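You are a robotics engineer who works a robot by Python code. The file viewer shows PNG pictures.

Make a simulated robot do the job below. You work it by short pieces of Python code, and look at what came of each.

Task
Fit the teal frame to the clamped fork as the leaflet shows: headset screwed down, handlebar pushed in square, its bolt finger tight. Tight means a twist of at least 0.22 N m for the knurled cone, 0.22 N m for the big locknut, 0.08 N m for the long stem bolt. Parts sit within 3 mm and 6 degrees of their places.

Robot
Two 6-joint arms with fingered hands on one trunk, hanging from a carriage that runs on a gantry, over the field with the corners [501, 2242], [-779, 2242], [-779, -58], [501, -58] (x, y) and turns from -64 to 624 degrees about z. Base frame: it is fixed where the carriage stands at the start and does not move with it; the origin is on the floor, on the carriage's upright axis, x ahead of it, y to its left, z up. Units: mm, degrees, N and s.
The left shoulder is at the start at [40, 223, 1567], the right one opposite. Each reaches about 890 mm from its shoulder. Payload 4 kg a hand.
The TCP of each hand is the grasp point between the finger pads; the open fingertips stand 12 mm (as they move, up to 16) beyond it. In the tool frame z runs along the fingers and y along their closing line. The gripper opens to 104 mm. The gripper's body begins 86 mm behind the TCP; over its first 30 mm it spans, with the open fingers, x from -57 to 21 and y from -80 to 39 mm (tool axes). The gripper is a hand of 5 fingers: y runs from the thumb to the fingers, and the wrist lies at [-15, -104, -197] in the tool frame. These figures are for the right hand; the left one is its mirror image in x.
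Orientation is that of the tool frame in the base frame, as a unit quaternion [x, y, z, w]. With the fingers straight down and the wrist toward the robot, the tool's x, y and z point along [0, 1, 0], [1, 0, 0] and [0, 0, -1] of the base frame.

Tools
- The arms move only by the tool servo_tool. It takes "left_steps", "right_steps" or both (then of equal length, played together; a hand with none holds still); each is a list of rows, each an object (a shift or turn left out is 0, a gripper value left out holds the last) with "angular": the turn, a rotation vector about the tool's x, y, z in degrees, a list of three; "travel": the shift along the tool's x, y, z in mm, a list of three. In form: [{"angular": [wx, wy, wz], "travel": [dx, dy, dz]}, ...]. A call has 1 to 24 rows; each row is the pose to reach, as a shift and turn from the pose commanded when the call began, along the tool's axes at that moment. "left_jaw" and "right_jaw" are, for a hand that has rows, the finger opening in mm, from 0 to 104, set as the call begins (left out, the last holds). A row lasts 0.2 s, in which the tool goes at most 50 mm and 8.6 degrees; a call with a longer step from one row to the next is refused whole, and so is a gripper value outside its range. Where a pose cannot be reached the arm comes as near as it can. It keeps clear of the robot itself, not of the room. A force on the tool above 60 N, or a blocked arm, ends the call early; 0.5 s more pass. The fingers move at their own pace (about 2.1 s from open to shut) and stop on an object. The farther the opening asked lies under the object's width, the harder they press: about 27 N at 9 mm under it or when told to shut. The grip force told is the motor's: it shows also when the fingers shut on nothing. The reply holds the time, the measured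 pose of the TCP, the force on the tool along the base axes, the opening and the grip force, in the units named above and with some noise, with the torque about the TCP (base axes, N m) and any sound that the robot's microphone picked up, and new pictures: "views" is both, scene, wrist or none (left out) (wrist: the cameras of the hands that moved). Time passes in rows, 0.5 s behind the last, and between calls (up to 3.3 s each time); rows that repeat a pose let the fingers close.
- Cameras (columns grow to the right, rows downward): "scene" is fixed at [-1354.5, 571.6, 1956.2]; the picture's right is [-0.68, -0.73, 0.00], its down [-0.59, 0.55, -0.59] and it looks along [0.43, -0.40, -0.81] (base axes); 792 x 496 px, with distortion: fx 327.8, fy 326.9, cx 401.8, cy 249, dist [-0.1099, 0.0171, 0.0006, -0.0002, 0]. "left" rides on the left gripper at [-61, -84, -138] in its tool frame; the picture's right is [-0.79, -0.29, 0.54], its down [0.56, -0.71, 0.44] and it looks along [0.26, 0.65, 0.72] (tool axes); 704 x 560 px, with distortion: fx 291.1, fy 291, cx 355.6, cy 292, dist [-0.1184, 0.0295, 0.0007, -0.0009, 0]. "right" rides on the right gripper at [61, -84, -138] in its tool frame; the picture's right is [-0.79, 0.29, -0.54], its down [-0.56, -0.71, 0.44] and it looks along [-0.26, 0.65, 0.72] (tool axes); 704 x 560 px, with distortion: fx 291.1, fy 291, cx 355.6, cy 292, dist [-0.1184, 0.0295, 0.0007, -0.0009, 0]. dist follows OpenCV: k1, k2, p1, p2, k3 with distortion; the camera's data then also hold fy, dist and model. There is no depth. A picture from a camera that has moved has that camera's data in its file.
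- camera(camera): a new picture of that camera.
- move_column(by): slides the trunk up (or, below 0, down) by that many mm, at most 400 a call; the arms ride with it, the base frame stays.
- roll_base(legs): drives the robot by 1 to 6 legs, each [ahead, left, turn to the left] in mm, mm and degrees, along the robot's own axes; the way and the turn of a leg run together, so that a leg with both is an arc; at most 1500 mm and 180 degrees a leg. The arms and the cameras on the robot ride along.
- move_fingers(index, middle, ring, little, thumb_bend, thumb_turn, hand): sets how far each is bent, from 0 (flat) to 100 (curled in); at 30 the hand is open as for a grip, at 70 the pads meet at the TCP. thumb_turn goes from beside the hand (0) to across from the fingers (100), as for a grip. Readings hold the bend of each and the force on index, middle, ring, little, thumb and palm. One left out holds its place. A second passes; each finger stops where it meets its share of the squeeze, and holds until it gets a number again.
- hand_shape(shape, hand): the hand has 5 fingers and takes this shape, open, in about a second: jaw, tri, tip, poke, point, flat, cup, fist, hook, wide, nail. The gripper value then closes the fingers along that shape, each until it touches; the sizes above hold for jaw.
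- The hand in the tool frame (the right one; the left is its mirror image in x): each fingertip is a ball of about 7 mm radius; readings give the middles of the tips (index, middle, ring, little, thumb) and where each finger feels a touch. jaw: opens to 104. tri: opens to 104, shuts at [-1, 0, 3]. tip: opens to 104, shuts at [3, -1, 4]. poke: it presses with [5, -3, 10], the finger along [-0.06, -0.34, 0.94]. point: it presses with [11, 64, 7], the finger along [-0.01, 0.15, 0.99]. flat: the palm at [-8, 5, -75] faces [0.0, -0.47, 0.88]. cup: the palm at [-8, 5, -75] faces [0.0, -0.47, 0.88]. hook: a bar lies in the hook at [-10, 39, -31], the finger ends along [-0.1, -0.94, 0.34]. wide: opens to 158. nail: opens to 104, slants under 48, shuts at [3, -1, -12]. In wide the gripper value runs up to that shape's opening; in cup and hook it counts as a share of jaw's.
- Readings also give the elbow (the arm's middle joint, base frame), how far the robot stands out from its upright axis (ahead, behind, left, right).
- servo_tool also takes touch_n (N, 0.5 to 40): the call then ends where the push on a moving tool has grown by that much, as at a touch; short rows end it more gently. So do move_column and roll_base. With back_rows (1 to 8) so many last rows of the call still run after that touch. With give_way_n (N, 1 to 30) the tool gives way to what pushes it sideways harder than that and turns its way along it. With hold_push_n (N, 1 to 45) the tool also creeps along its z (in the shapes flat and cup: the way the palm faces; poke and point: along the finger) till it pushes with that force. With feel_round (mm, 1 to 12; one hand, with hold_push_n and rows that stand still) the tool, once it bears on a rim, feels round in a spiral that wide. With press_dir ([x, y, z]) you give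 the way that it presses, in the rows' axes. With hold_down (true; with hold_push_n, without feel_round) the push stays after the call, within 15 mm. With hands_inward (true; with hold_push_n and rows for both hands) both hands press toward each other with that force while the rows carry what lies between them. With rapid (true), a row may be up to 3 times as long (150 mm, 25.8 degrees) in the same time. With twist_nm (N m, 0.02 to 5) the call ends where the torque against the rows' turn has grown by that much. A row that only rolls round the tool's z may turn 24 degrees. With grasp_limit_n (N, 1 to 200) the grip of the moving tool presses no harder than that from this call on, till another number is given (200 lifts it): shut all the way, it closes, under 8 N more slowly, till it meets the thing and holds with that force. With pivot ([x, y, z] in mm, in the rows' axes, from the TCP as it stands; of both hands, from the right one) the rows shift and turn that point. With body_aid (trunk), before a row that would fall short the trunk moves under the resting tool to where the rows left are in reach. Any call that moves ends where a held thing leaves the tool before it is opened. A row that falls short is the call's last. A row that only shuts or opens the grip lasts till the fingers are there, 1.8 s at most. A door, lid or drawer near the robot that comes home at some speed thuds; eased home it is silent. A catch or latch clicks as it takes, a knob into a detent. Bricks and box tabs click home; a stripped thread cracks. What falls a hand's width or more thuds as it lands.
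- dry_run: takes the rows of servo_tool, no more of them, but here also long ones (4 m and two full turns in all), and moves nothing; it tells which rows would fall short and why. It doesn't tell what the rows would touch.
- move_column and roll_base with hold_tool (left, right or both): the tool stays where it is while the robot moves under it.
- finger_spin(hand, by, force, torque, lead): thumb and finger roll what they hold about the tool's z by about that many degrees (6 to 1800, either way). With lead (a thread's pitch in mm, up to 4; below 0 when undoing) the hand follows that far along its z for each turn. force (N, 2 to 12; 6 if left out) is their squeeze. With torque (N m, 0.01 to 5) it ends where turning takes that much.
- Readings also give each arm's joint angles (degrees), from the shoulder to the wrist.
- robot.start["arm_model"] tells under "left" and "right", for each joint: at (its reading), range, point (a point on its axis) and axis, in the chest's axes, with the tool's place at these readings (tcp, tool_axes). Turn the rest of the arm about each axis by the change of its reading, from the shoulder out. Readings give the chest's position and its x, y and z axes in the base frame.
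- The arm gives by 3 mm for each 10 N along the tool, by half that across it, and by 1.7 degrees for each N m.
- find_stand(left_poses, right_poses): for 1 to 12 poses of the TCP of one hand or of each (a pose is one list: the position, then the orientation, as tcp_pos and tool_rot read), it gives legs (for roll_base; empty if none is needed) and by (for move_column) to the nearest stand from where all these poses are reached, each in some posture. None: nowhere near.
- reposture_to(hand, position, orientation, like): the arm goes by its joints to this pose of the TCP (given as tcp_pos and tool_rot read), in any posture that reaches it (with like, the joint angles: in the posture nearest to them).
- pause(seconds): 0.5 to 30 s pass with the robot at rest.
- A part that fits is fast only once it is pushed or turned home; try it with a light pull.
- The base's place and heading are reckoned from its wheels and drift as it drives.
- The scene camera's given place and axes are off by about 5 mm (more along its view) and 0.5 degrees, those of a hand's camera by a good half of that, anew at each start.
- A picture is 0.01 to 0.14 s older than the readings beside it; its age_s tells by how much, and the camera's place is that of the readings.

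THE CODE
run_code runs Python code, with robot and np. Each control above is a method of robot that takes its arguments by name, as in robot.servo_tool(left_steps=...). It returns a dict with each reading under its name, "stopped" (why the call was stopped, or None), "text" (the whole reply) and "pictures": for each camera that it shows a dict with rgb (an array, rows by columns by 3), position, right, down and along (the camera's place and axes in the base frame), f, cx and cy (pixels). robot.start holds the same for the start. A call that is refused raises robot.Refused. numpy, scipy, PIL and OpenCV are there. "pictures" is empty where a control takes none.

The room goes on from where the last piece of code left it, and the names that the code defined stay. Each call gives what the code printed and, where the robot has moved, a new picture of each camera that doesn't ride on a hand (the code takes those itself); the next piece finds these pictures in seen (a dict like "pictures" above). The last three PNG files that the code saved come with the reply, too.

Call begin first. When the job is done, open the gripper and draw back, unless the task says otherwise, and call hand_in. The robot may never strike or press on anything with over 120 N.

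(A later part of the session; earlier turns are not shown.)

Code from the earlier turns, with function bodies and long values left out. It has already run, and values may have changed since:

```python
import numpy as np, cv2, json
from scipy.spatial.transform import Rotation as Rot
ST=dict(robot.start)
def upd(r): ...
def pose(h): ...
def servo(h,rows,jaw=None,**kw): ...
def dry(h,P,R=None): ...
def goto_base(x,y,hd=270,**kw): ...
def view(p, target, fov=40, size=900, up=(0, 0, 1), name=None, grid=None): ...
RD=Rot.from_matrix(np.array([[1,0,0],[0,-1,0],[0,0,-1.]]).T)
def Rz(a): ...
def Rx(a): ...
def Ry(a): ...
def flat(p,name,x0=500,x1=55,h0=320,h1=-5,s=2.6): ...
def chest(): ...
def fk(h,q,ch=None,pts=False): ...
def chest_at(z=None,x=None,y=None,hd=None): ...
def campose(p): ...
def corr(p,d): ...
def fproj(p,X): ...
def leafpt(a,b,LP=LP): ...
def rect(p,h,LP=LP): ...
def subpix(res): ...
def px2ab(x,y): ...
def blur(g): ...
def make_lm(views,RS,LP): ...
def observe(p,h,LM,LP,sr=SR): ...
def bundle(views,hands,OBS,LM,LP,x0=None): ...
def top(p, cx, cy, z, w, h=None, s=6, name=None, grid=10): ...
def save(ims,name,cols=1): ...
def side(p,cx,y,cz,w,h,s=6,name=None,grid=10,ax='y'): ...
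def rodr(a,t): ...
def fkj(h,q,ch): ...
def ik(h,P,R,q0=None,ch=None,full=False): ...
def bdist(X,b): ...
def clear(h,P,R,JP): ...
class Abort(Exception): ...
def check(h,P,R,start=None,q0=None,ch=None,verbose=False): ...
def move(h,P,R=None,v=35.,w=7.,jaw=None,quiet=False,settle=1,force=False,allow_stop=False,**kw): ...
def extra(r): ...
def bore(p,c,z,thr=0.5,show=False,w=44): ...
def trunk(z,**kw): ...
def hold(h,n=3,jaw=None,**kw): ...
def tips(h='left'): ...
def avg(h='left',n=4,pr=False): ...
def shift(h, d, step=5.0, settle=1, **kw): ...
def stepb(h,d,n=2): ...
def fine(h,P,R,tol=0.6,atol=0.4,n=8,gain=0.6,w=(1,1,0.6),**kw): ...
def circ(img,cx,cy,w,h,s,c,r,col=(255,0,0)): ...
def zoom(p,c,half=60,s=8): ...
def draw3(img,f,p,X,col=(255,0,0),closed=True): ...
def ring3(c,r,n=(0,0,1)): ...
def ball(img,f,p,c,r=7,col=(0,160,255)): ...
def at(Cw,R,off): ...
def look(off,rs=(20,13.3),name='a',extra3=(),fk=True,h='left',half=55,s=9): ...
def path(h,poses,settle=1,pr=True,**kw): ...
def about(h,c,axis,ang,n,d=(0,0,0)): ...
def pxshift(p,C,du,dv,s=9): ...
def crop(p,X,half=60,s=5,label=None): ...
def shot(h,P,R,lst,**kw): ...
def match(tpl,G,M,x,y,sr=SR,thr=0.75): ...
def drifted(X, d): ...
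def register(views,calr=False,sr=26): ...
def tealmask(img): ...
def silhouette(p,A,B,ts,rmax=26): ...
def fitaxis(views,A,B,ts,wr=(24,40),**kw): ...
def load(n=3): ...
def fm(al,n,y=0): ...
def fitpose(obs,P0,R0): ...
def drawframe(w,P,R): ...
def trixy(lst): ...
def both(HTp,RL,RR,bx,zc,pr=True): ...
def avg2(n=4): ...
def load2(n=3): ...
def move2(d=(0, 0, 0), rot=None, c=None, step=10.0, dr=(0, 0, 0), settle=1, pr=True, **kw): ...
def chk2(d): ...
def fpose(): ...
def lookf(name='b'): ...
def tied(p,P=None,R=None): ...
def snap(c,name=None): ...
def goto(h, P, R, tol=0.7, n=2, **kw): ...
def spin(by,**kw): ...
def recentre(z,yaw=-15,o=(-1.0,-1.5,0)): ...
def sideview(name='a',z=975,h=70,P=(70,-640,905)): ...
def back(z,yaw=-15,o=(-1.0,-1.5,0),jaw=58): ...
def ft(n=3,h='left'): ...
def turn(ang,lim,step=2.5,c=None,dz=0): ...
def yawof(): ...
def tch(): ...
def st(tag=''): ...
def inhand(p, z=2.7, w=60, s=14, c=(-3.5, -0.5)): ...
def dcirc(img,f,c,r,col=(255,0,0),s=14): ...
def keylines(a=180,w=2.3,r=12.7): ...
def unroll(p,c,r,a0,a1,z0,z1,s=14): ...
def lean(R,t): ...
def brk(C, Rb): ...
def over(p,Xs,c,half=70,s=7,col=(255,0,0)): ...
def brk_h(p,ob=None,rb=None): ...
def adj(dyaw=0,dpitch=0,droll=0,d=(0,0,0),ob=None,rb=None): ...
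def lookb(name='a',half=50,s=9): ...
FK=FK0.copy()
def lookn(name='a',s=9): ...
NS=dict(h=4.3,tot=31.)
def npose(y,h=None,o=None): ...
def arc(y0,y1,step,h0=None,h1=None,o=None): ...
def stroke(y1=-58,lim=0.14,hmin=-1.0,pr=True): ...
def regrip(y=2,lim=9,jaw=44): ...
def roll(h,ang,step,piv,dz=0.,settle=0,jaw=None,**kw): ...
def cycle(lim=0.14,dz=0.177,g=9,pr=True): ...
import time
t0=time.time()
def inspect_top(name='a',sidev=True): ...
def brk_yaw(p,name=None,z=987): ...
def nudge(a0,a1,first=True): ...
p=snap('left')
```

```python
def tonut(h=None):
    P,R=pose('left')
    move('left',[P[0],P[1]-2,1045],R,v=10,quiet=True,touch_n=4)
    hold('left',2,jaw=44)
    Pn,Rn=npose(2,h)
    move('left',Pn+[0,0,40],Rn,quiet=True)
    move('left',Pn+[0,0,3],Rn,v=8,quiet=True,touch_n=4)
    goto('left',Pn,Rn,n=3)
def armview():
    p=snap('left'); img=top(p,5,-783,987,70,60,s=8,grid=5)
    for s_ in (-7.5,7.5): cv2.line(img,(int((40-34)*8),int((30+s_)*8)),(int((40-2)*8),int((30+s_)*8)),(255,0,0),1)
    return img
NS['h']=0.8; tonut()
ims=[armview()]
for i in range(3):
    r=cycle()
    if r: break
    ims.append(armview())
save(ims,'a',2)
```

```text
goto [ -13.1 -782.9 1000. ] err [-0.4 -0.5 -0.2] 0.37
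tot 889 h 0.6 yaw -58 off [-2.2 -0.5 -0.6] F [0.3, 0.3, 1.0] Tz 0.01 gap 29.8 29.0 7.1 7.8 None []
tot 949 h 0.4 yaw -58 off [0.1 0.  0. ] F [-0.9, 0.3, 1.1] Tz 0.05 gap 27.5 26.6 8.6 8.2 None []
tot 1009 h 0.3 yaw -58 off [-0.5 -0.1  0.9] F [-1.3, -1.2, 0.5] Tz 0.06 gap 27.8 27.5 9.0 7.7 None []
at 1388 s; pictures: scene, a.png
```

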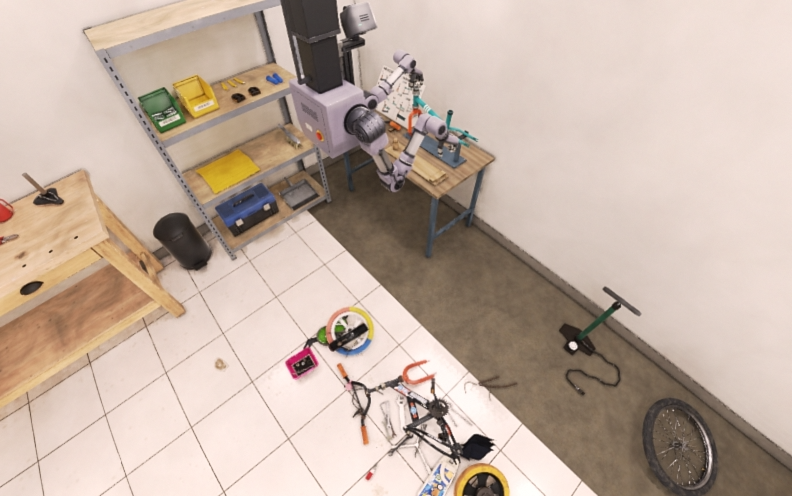

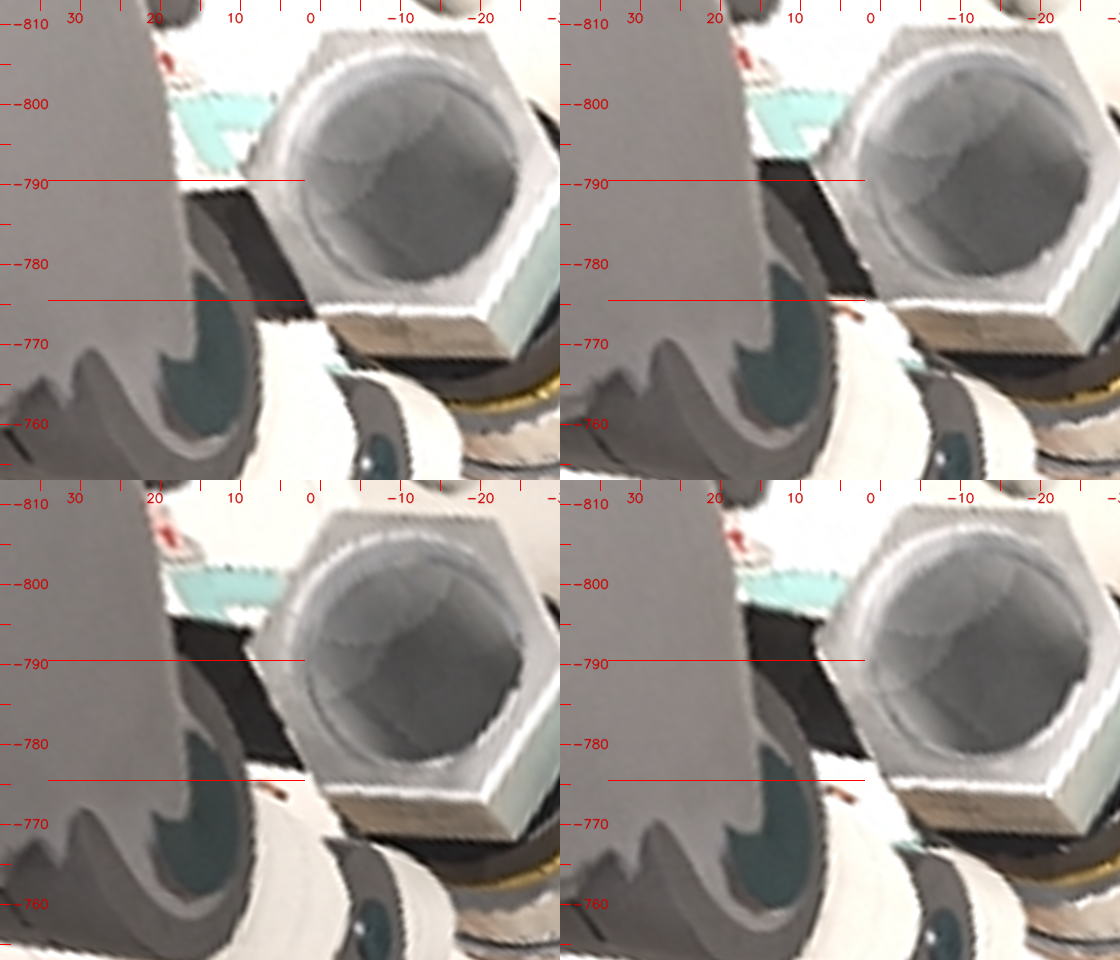

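```python
ims=[]
for i in range(6):
    r=cycle(dz=0.12)
    if r: break
    ims.append(armview())
if ims: save(ims,'a',3 if len(ims)>2 else len(ims))
```

```text
tot 1068 h 0.1 yaw -58 off [0.9 0.2 0.2] F [-1.5, 0.9, 1.4] Tz 0.01 gap 27.6 27.8 9.0 7.5 None []
tot 1129 h 0.0 yaw -58 off [-0.8 -0.8 -0.7] F [-2.2, -1.1, 0.3] Tz 0.06 gap 27.3 27.3 9.4 7.6 None []
tot 1189 h -0.1 yaw -58 off [-1.5 -0.9 -0.5] F [-1.8, -1.7, 0.5] Tz 0.07 gap 27.4 27.2 9.9 7.1 None []
tot 1249 h -0.2 yaw -58 off [-1.4 -0.7 -1.1] F [-2.3, 0.3, 0.4] Tz 0.04 gap 27.2 26.7 9.6 7.9 None []
tot 1309 h -0.3 yaw -58 off [ 0.6 -0.5  0.2] F [0.0, -0.5, 1.3] Tz 0.07 gap 29.3 25.3 7.7 6.9 None []
tot 1369 h -0.5 yaw -58 off [ 1.2 -2.5  3.1] F [-1.3, 1.1, 7.6] Tz 0.03 gap 27.1 25.6 0.1 0.0 None []
at 1436 s; pictures: scene, a.png
```

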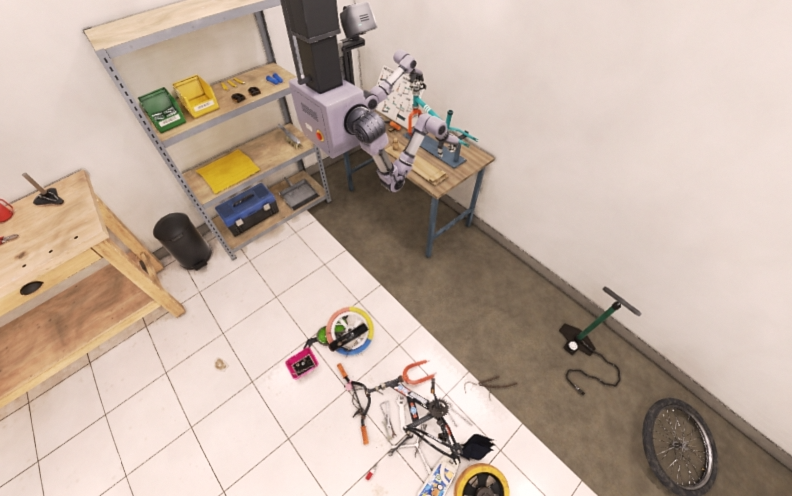

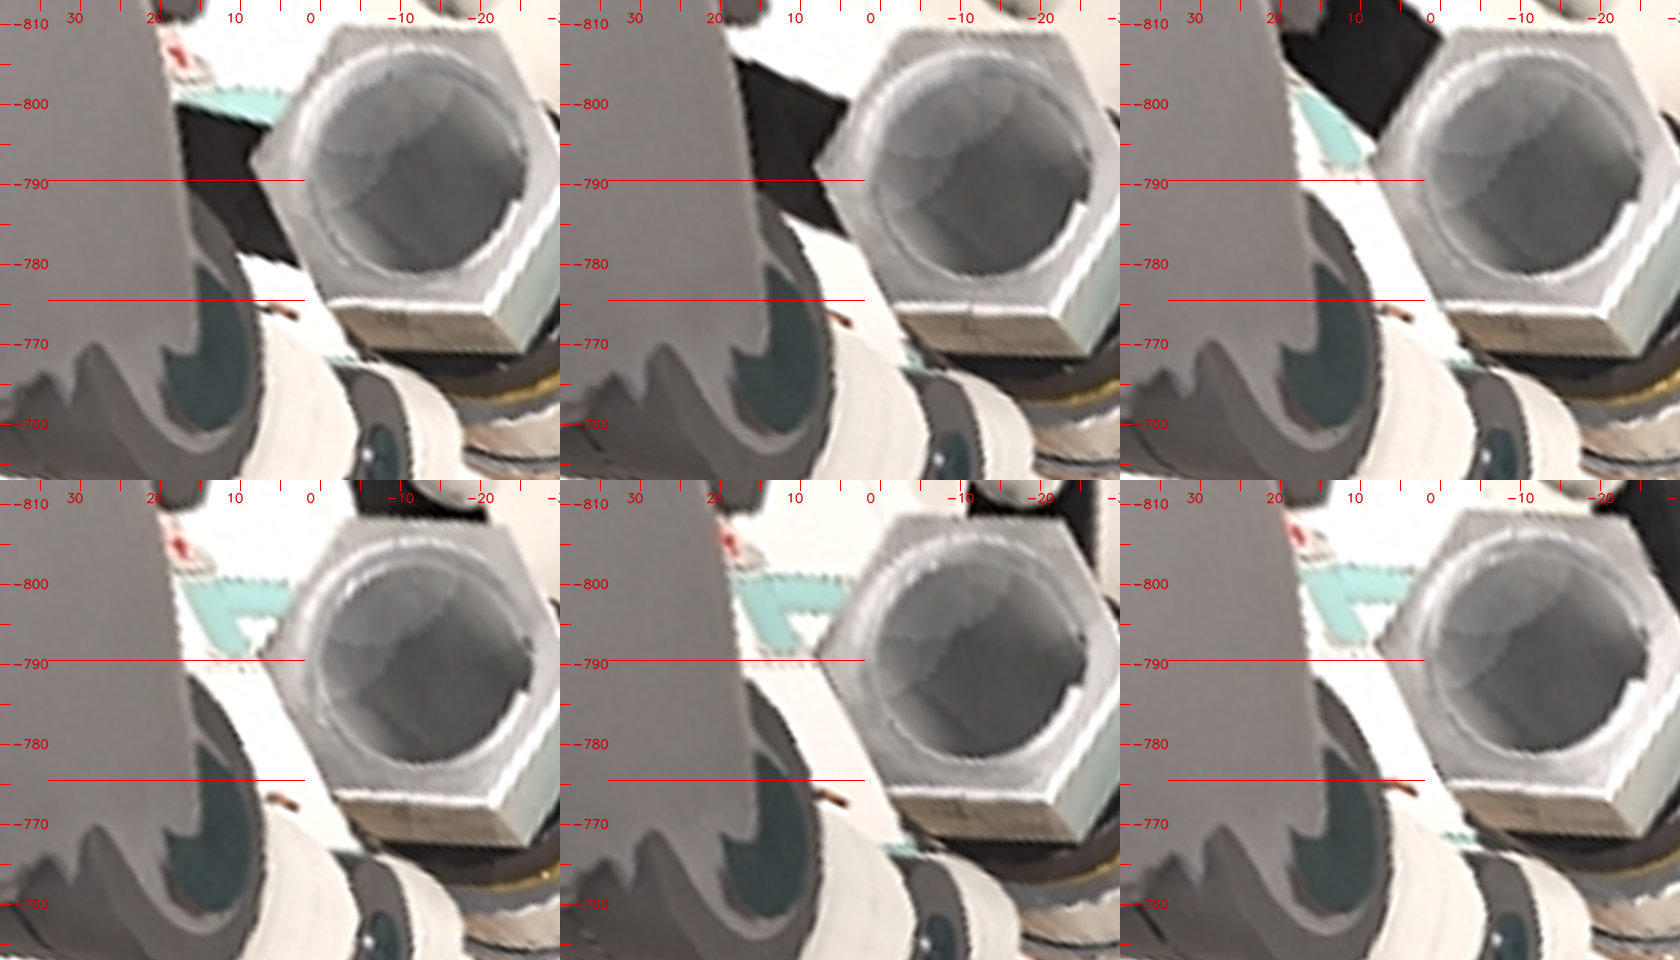

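```python
print(ft(2)); st()
r=shift('left',[0,0,10],step=1.5); st()
pa=inspect_top()
save([top(pa,-18,-800,986,160,140,s=6,grid=10)],'b')
```

```text
[ 0.5  0.2  0.5 -0.   0.   0. ]
 [ -13.5 -783.6  998.6] gap 45.2 [0.0, 0.0, 0.1, 0.0, 0.1, 0.0] F [0.5 0.2 0.5] [[-8.0, 27.9, 4.3], [0.7, -30.0, 3.3]] []
left [-13.0, -783.1, 1008.4] F=[-0.5, -0.5, 0.0] T=[0.02, -0.01, -0.02] gap=45.2 ff=[0.0, 0.0, 0.0, 0.1, 0.1, 0.0] stop=None []
 [-13.0, -783.1, 1008.4] gap 45.2 [0.0, 0.0, 0.0, 0.1, 0.1, 0.0] F [-0.5, -0.5, 0.0] [[-8.0, 27.9, 4.3], [0.7, -30.0, 3.3]] []
at 1445 s; pictures: scene, a.png, b.png
```

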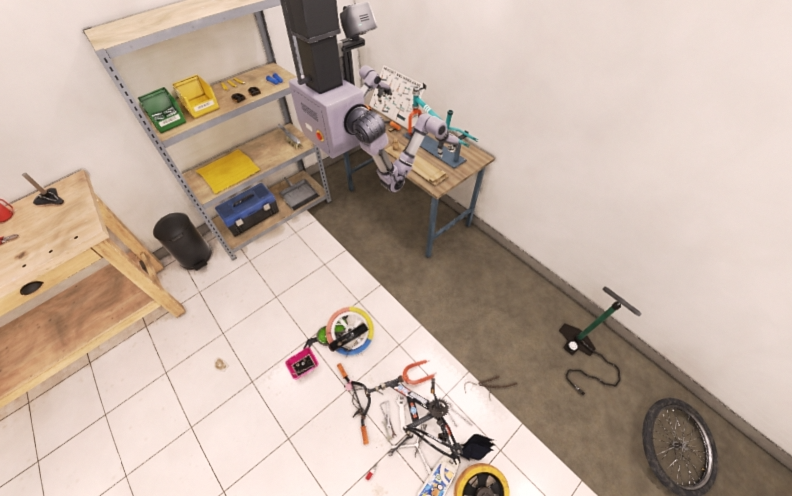

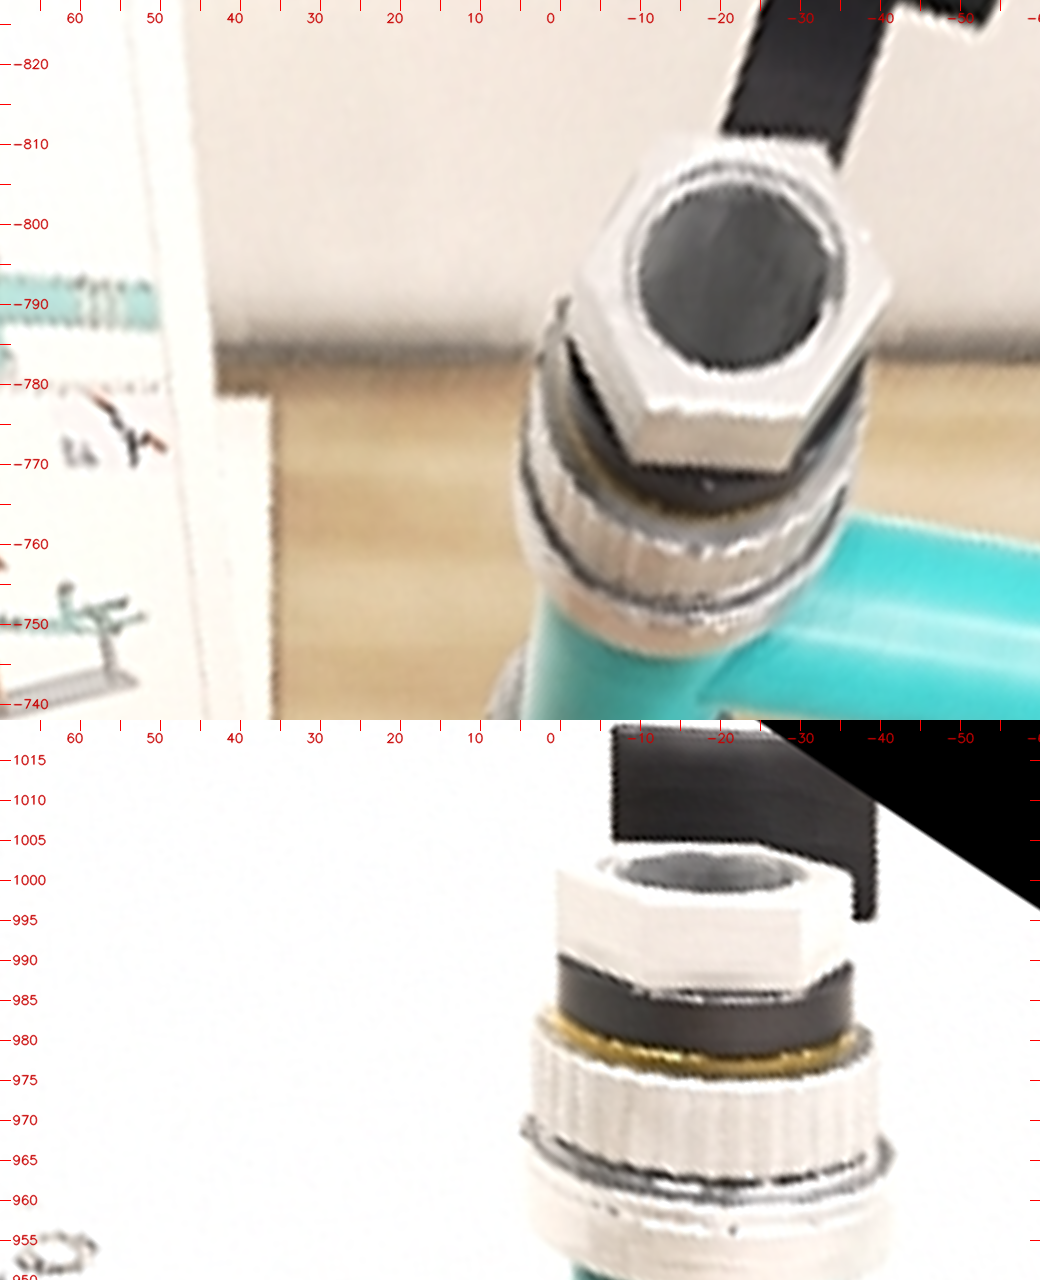

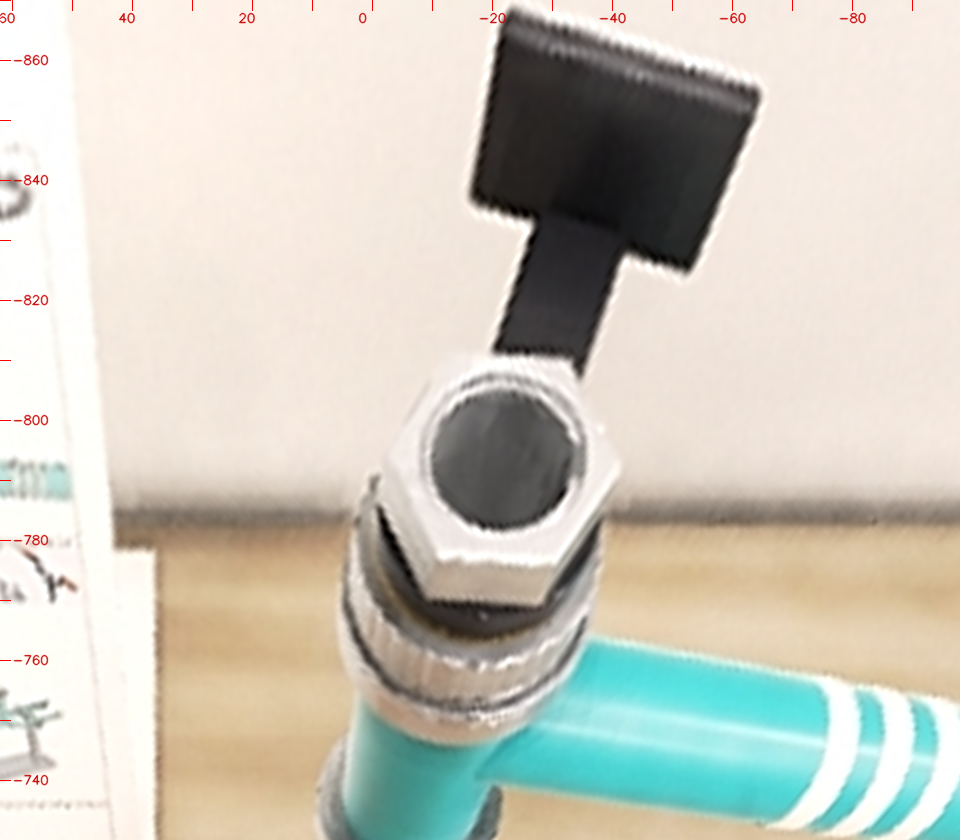

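```python
move('left',[100,-650,1050],RD,quiet=True)
r=upd(robot.hand_shape(shape='poke',hand='left')); hold('left',3)
oi=np.array(ST['left_fingertips'][0]); print(oi)
Rq=Rz(-22)*RD*Rot.from_rotvec([np.radians(-18),0,0])
def Pa(a,z=999,R=None): return at(np.r_[(FK+Rz(a).apply([55.5,-26.3,0]))[:2],z],Rq if R is None else R,oi)
for a in (-116,-90,-60,-30,0,10):
    for z in (999,1040):
        q,e,JP=ik('left',Pa(a,z),Rq,None,None,True); print(a,z,q.round(0),round(e,1))
```

```text
[-4.9 -0.5  3.5]
-116 999 [ 53.  -4.   0.  68.  15. -68. -19.] 0.0
-116 1040 [ 56.  -4.   0.  69.  15. -72. -17.] 0.0
-90 999 [ 56.  -1.   0.  61.  19. -65. -21.] 0.0
-90 1040 [ 59.  -1.   0.  62.  18. -69. -19.] 0.0
-60 999 [ 58.   2.   0.  58.  22. -64. -23.] 0.0
-60 1040 [ 61.   2.   0.  59.  22. -69. -22.] 0.0
-30 999 [ 56.   6.   0.  61.  26. -67. -24.] 0.0
-30 1040 [ 59.   6.   0.  63.  25. -71. -22.] 0.0
0 999 [ 51.   9.   0.  70.  28. -71. -23.] 0.0
0 1040 [ 55.   9.   0.  71.  28. -75. -21.] 0.0
10 999 [ 50.   9.   0.  73.  29. -72. -22.] 0.0
10 1040 [ 53.  10.   0.  74.  28. -76. -20.] 0.0
at 1449 s; pictures: scene
```

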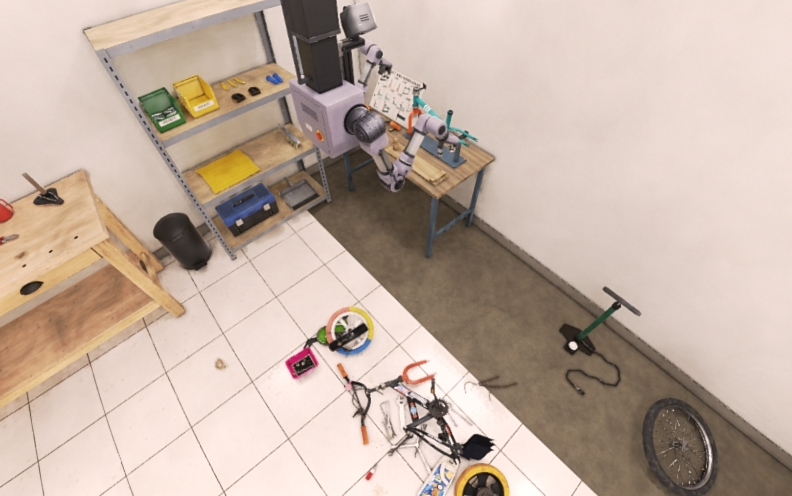

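```python
move('left',Pa(-116,1055),Rq,quiet=True,v=20,w=5)
move('left',Pa(-116,1001),Rq,v=6,quiet=True,touch_n=3,settle=2)
p=snap('left'); i1=top(p,-18,-800,1000,160,140,s=5,grid=10); B0=ft(3)
def pusharc(a0,a1,z=1001,st_=2.5,lim=6):
    n=int(np.ceil(abs(a1-a0)/st_))
    r=path('left',[(Pa(a0+(a1-a0)*i/n,z),Rq) for i in range(1,n+1)],touch_n=lim); print(tch()); return r
r=pusharc(-116,-65)
p=snap('left'); i2=top(p,-18,-800,1000,160,140,s=5,grid=10)
save([i1,i2],'a',2)
```

```text
left [-18.2, -846.6, 1006.0] F=[-4.4, -4.4, 0.2] T=[0.01, -0.03, 0.05] gap=0.0 ff=[4.9, 0.0, 0.0, 0.1, 0.0, 0.0] stop=None []
['left_touch: [[-6.4, -2.8, -1.3], -, -, -, -]']
at 1460 s; pictures: scene, a.png
```

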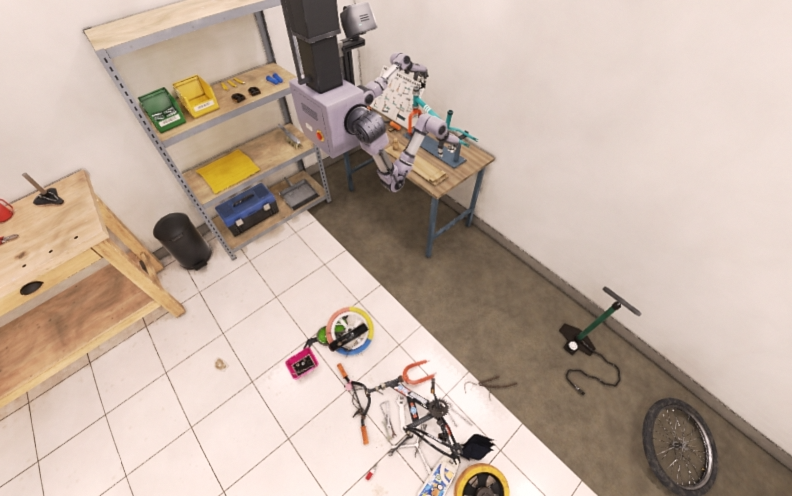

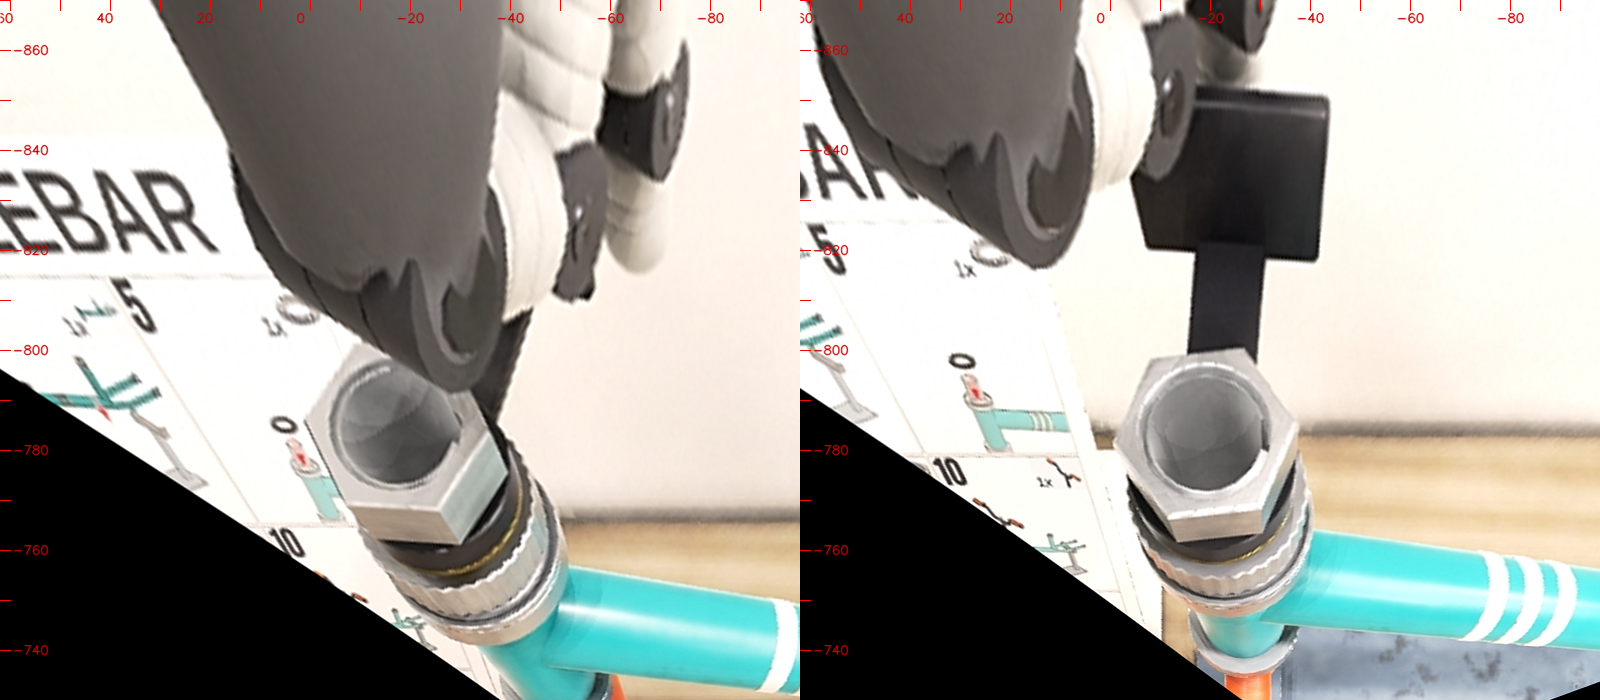

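```python
r=shift('left',[0,-8,0],step=2)
r=shift('left',[0,0,45],step=6)
def Pa(a,z=987.5,R=None): return at(np.r_[(FK+Rz(a).apply([42.5,-14.5,0]))[:2],z],Rq if R is None else R,oi)
move('left',Pa(-102,1045),Rq,quiet=True,v=10,settle=2)
p=snap('left'); i1=top(p,-18,-800,987,160,140,s=5,grid=10)
for a in (-102,):
    circ(i1,-18,-800,160,140,5,(FK+Rz(a).apply([42.5,-14.5,0]))[:2],7)
move('left',Pa(-102,1018),Rq,quiet=True,v=6,touch_n=3,settle=2)
p=snap('left'); i2=top(p,-18,-800,987,160,140,s=5,grid=10); circ(i2,-18,-800,160,140,5,(FK+Rz(a).apply([42.5,-14.5,0]))[:2],7)
save([i1,i2],'a',2)
```

```text
left [-16.7, -853.0, 1005.4] F=[-0.3, -2.0, -0.1] T=[-0.03, -0.01, 0.0] gap=0.0 ff=[0.8, 0.1, 0.1, 0.0, 0.0, 0.1] stop=None []
left [-16.1, -852.8, 1050.0] F=[0.2, 0.0, 0.7] T=[-0.01, 0.01, 0.01] gap=0.0 ff=[0.1, 0.0, 0.1, 0.0, 0.0, 0.0] stop=None []
at 1467 s; pictures: scene, a.png
```

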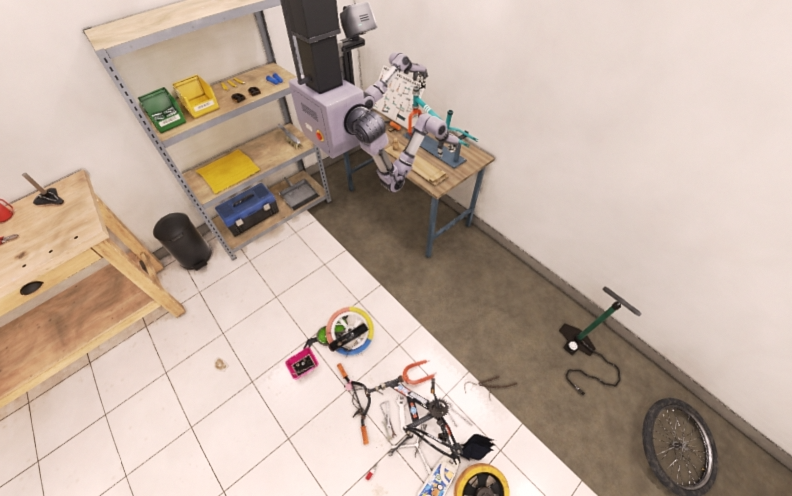

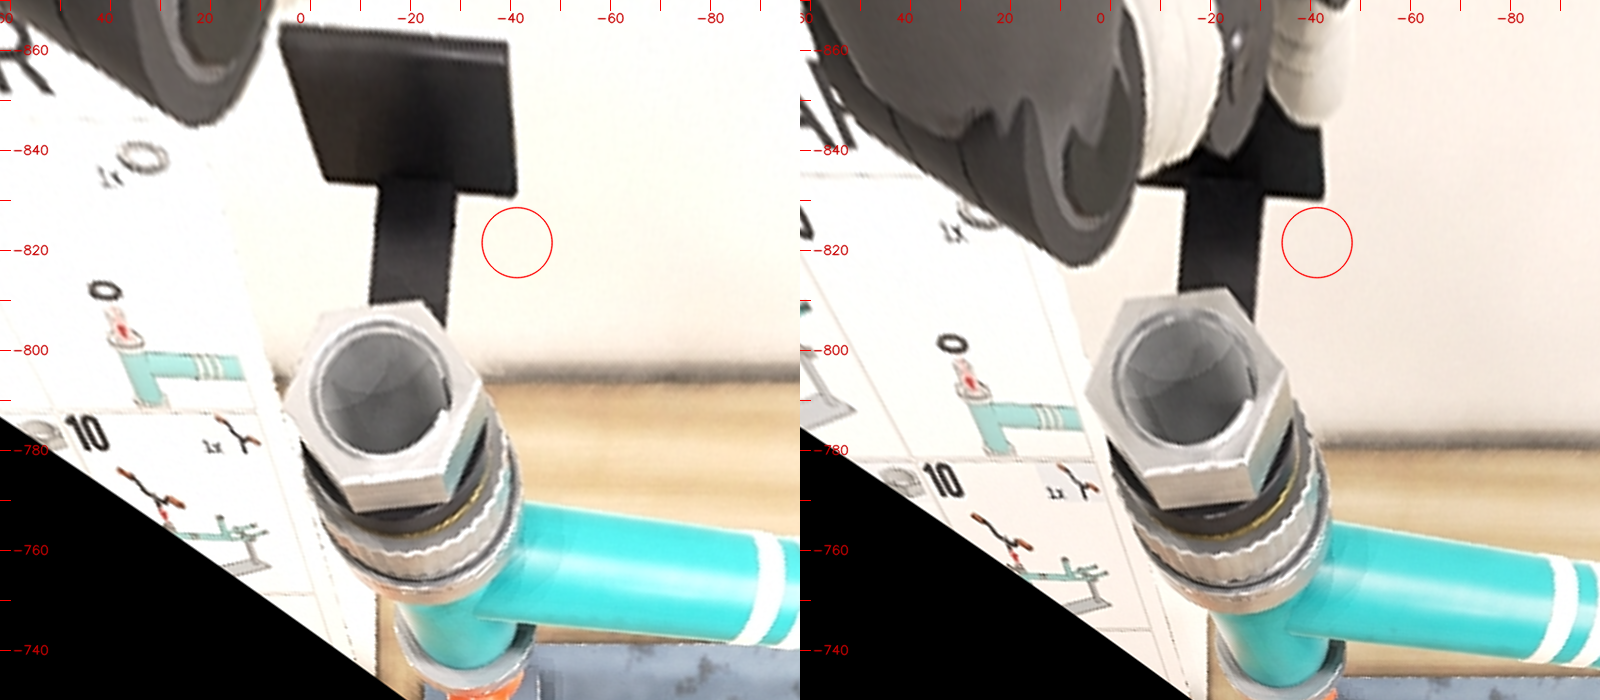

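```python
move('left',Pa(-102),Rq,quiet=True,v=4,touch_n=3,settle=2); st()
def pusharc(a0,a1,st_=2.5,lim=8):
    n=int(np.ceil(abs(a1-a0)/st_))
    r=path('left',[(Pa(a0+(a1-a0)*i/n),Rq) for i in range(1,n+1)],touch_n=lim); print(tch(), tips('left')[0]); return r
ims=[]
for a0,a1 in ((-102,-85),(-85,-60)):
    r=pusharc(a0,a1)
    p=snap('left'); ims.append(top(p,-10,-800,987,160,140,s=5,grid=10))
    if r['stopped']: break
save(ims,'a',len(ims))
```

```text
[-36.4, -822.9, 992.5] gap 0.0 [0.0, 0.0, 0.0, 0.0, 0.0, 0.1] F [-0.9, 0.1, 0.2] [[-5.0, -1.5, 2.5], [-6.3, -3.1, -40.5]] []
left [-24.3, -826.2, 991.5] F=[-0.9, 1.5, 1.3] T=[-0.03, 0.01, -0.01] gap=0.0 ff=[4.5, 0.1, 0.0, 0.0, 0.1, 0.0] stop=None []
['left_touch: [[-4.2, 14.2, -14.1], -, -, -, -]'] [ -28.7 -823.7  988.7]
left [-19.6, -828.0, 988.7] F=[-0.5, 5.2, 2.0] T=[-0.16, 0.02, -0.02] gap=0.0 ff=[10.1, 0.1, 0.1, 0.0, 1.4, 0.1] stop=stopped in row 6 (left hand): the force on the tool changed by as much as was asked; the commanded pose now lies on the row's line, as far along as the tool got []
['left_touch: [[-3.5, 16.6, -18.0], -, -, -, [-4.8, -24.8, -21.0]]'] [ -23.7 -825.4  986. ]
at 1473 s; pictures: scene, a.png
```

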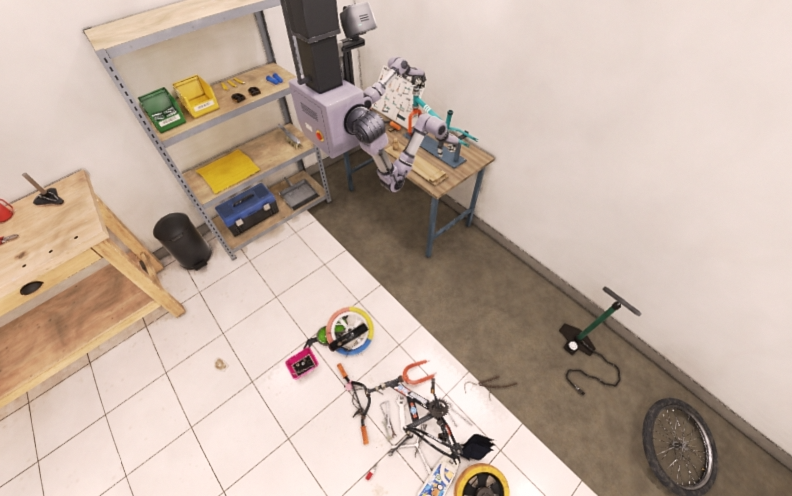

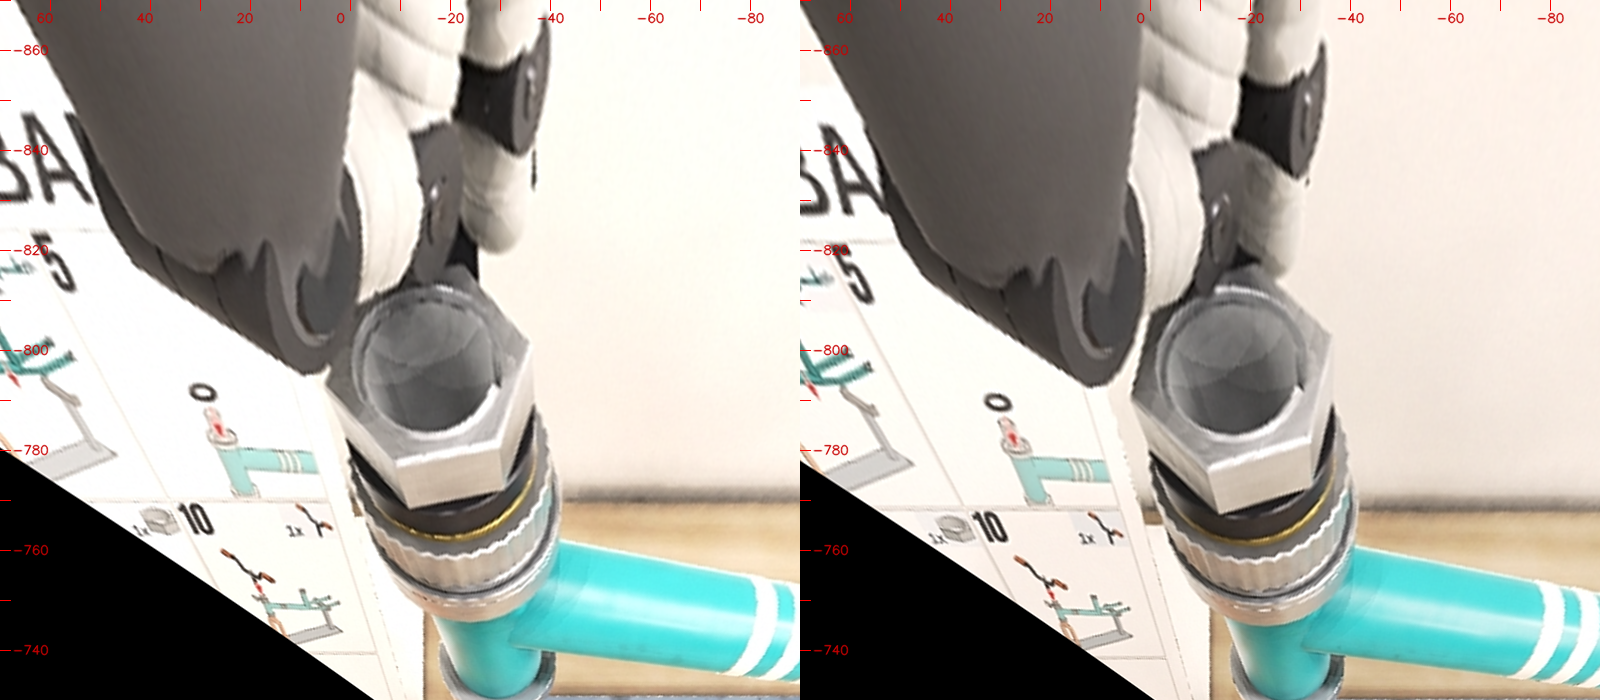

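```python
r=shift('left',[-9,2,3],step=2); print(tch())
r=shift('left',[0,0,55],step=5,touch_n=6); print(tch())
move('left',[40,-740,1075],RD,quiet=True,settle=2)
r=upd(robot.hand_shape(shape='tri',hand='left')); hold('left',6,jaw=28,grasp_limit_n=12)
pa=snap('left'); save([top(pa,-10,-800,988,160,140,s=6,grid=10)],'a')
```

```text
left [-28.0, -827.6, 990.7] F=[0.1, -0.3, 0.0] T=[0.02, 0.02, 0.03] gap=0.0 ff=[0.0, 0.1, 0.0, 0.0, 0.0, 0.0] stop=None []
[]
left [-28.1, -828.4, 1046.7] F=[-0.5, 0.5, 0.0] T=[0.0, -0.03, -0.01] gap=0.0 ff=[0.1, 0.0, 0.0, 0.0, 0.0, 0.1] stop=None []
[]
at 1483 s; pictures: scene, a.png
```

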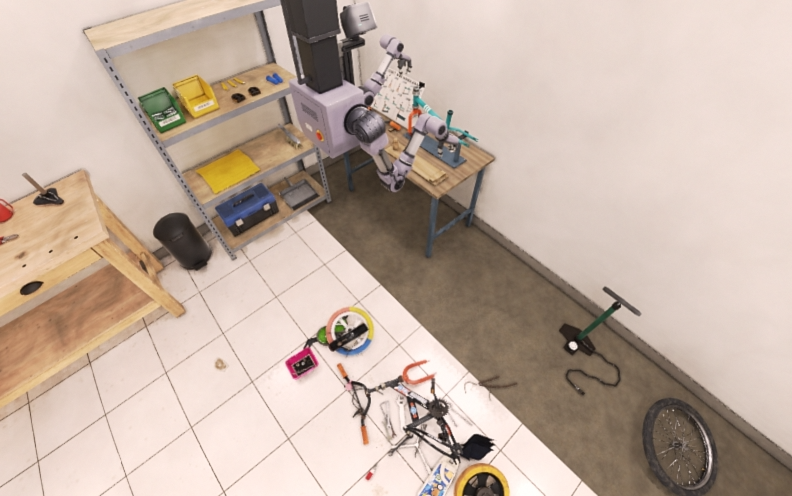

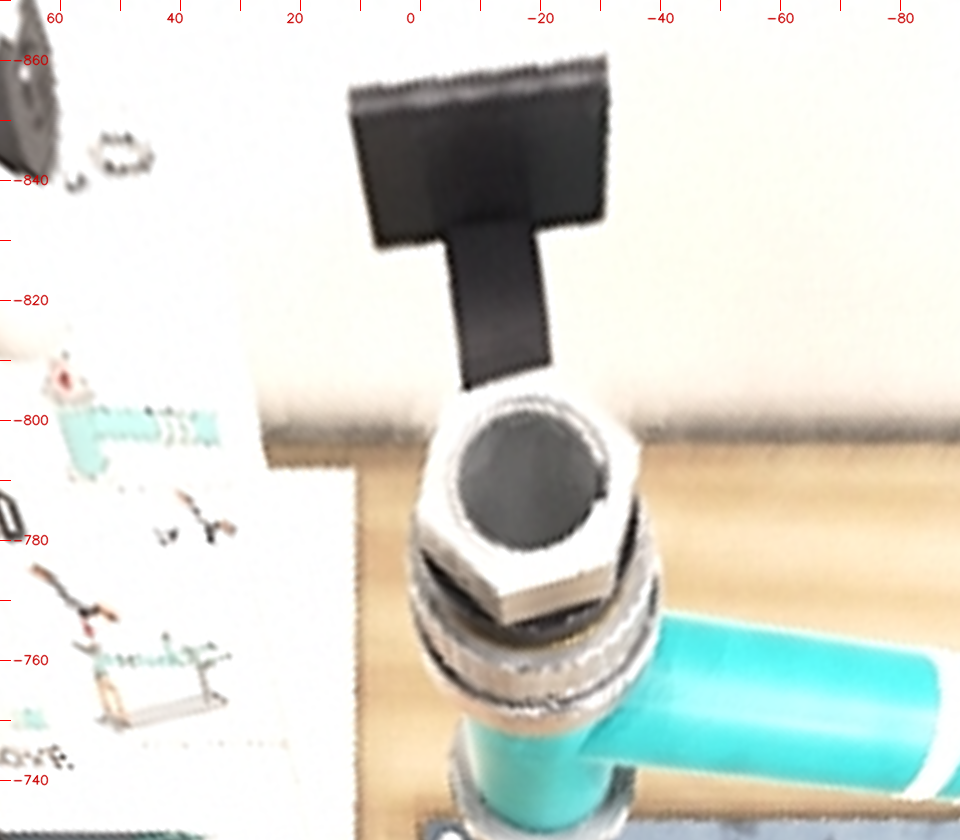

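```python
def PB(a,z=1004.5,t=-15):
    R=lean(Rz(a+90)*RD,t); return at(np.r_[(FK+Rz(a).apply([56.3,0,0]))[:2],z],R,[1,-1,0]),R
for a in (-82,-60,-40,-25,-15):
    q,e,JP=ik('left',*PB(a),None,None,True); print(a,q.round(0),round(e,1))
hold('left',2,jaw=22)
move('left',*PB(-82,1045),quiet=True,v=15,w=5)
move('left',*PB(-82,1026),quiet=True,v=6,touch_n=3,settle=2)
p=snap('left'); print(Rz(82).apply(tips('left')-FK).round(1))
Rb=Rz(-82); save([over(p,brk(np.r_[FK[:2],988.5],Rb),FK+Rb.apply([35,0,-5]),80,5)],'a')
```

```text
-82 [ 67.  -1.   0.  43.   7. -71.  14.] 0.0
-60 [ 62.  -3.   0.  50. -11. -73.  37.] 0.0
-40 [ 61.  -6.   0.  50. -25. -77.  57.] 0.0
-25 [ 61.  -7.   0.  47. -34. -82.  72.] 0.0
-15 [ 62.  -8.   0.  44. -38. -86.  82.] 0.0
[[72.8 -6.7 24.4]
 [72.6  9.  19.4]
 [47.7 40.  72.4]
 [45.3 58.  74.4]
 [35.8  0.9 23.3]]
at 1487 s; pictures: scene, a.png
```

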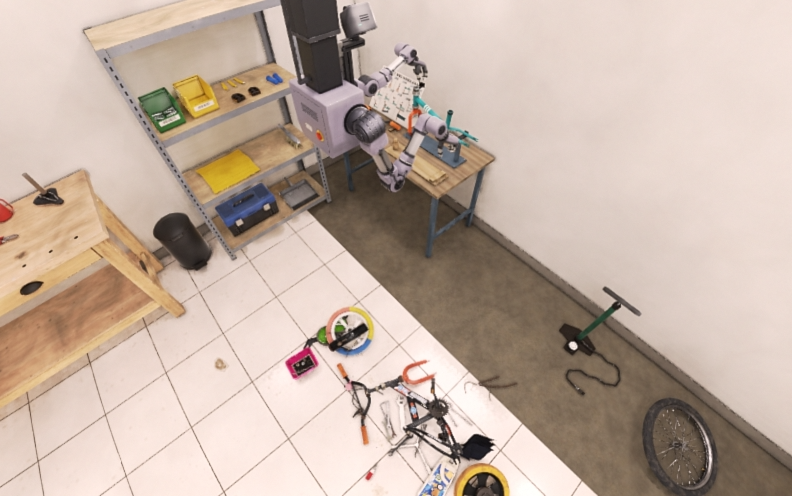

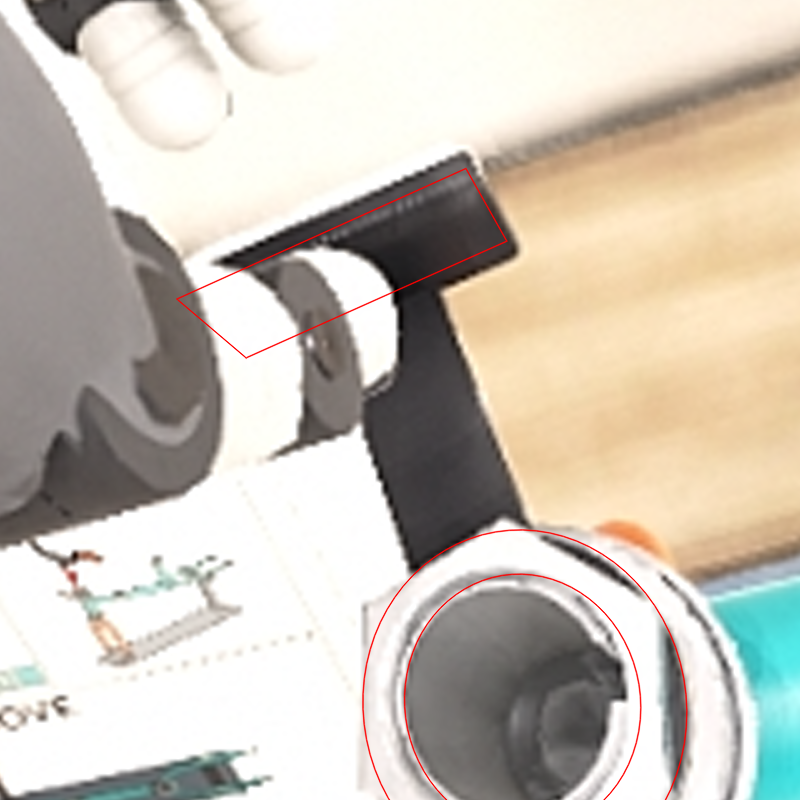

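```python
move('left',*PB(-82,1006),quiet=True,v=4,touch_n=3,settle=2)
r=hold('left',6,jaw=0,grasp_limit_n=12); st()
ims=[]
def swing(a0,a1,step=2.0,lim=10):
    n=int(np.ceil(abs(a1-a0)/step))
    return path('left',about('left',FK,[0,0,1],a1-a0,n),touch_n=lim)
for a0,a1 in ((-82,-65),(-65,-48),(-48,-30)):
    r=swing(a0,a1); p=snap('left'); ims.append(top(p,-5,-795,988,120,120,s=5,grid=10))
    if r['stopped']: break
save(ims,'a',len(ims))
```

```text
[-11.1, -842.6, 1007.9] gap 1.6 [4.0, 7.6, 0.0, 0.0, 11.8, 0.0] F [-0.8, 0.8, -1.0] [[-6.0, 3.8, 2.6], [-0.5, -14.1, 3.0]] ['left_touch: [[-5.7, -1.3, 2.8], [10.4, -1.5, 3.6], -, -, [0.5, -8.5, 2.1]]']
left [-3.7, -841.0, 1011.5] F=[-0.6, 2.5, 6.5] T=[-0.05, 0.01, -0.03] gap=0.0 ff=[10.9, 5.5, 0.0, 0.0, 11.3, 0.0] stop=stopped in row 5 (left hand): the force on the tool changed by as much as was asked; the commanded pose now lies on the row's line, as far along as the tool got []
at 1493 s; pictures: scene, a.png
```

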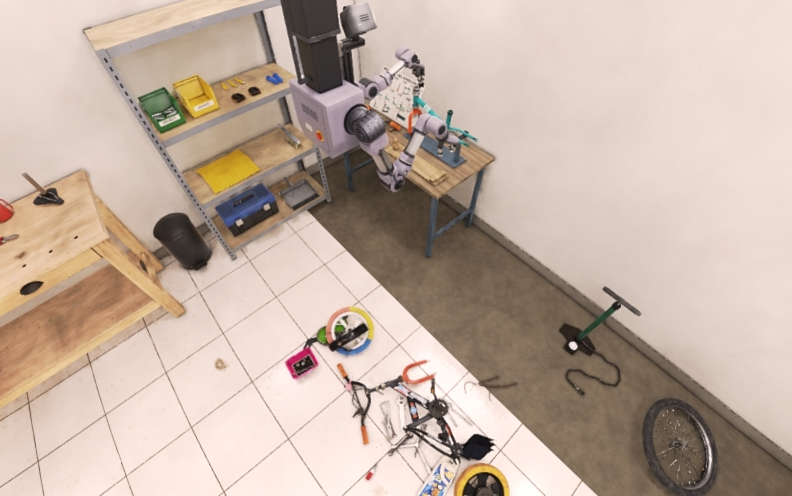

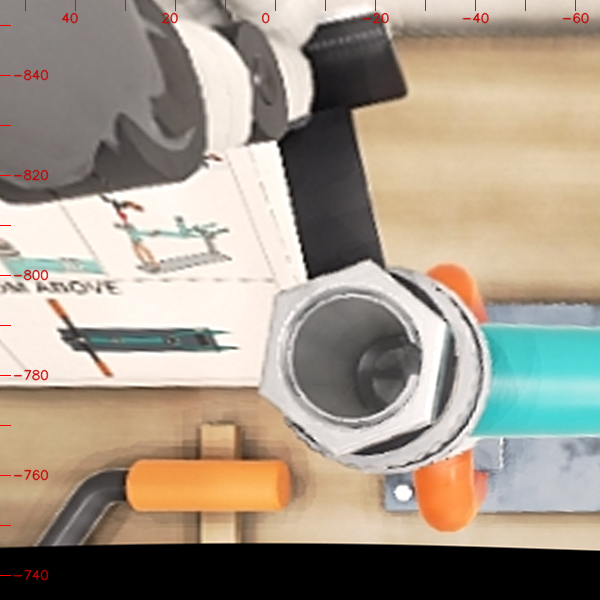

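```python
st(); print(ST['left_fingertips'])
p=snap('left'); i1=zoom(p,(375,400),90,5)[0]
r=hold('left',5,jaw=22); st()
p=snap('left'); i2=zoom(p,(375,400),90,5)[0]
save([i1,i2],'a',2)
```

```text
[  -2.4 -841.  1011.6] gap 0.0 [10.9, 5.5, 0.0, 0.0, 11.3, 0.0] F [-0.6, 2.5, 6.5] [[-4.9, -2.3, 1.0], [0.8, -10.6, 2.0]] ['left_touch: [[-6.3, -2.6, 4.8], [11.6, -0.4, 7.9], -, -, [0.5, -9.3, 2.4]]']
[[-4.9, -2.3, 1.0], [10.3, 0.4, 3.4], [26.8, -3.9, -64.6], [42.7, -7.8, -72.2], [0.8, -10.6, 2.0]]
 [-3.5, -840.8, 1012.0] gap 21.5 [0.0, 0.0, 0.0, 0.0, 0.1, 0.0] F [-0.7, 0.1, -0.8] [[-6.8, 17.7, 3.7], [0.2, -19.0, 2.6]] []
at 1496 s; pictures: scene, a.png
```

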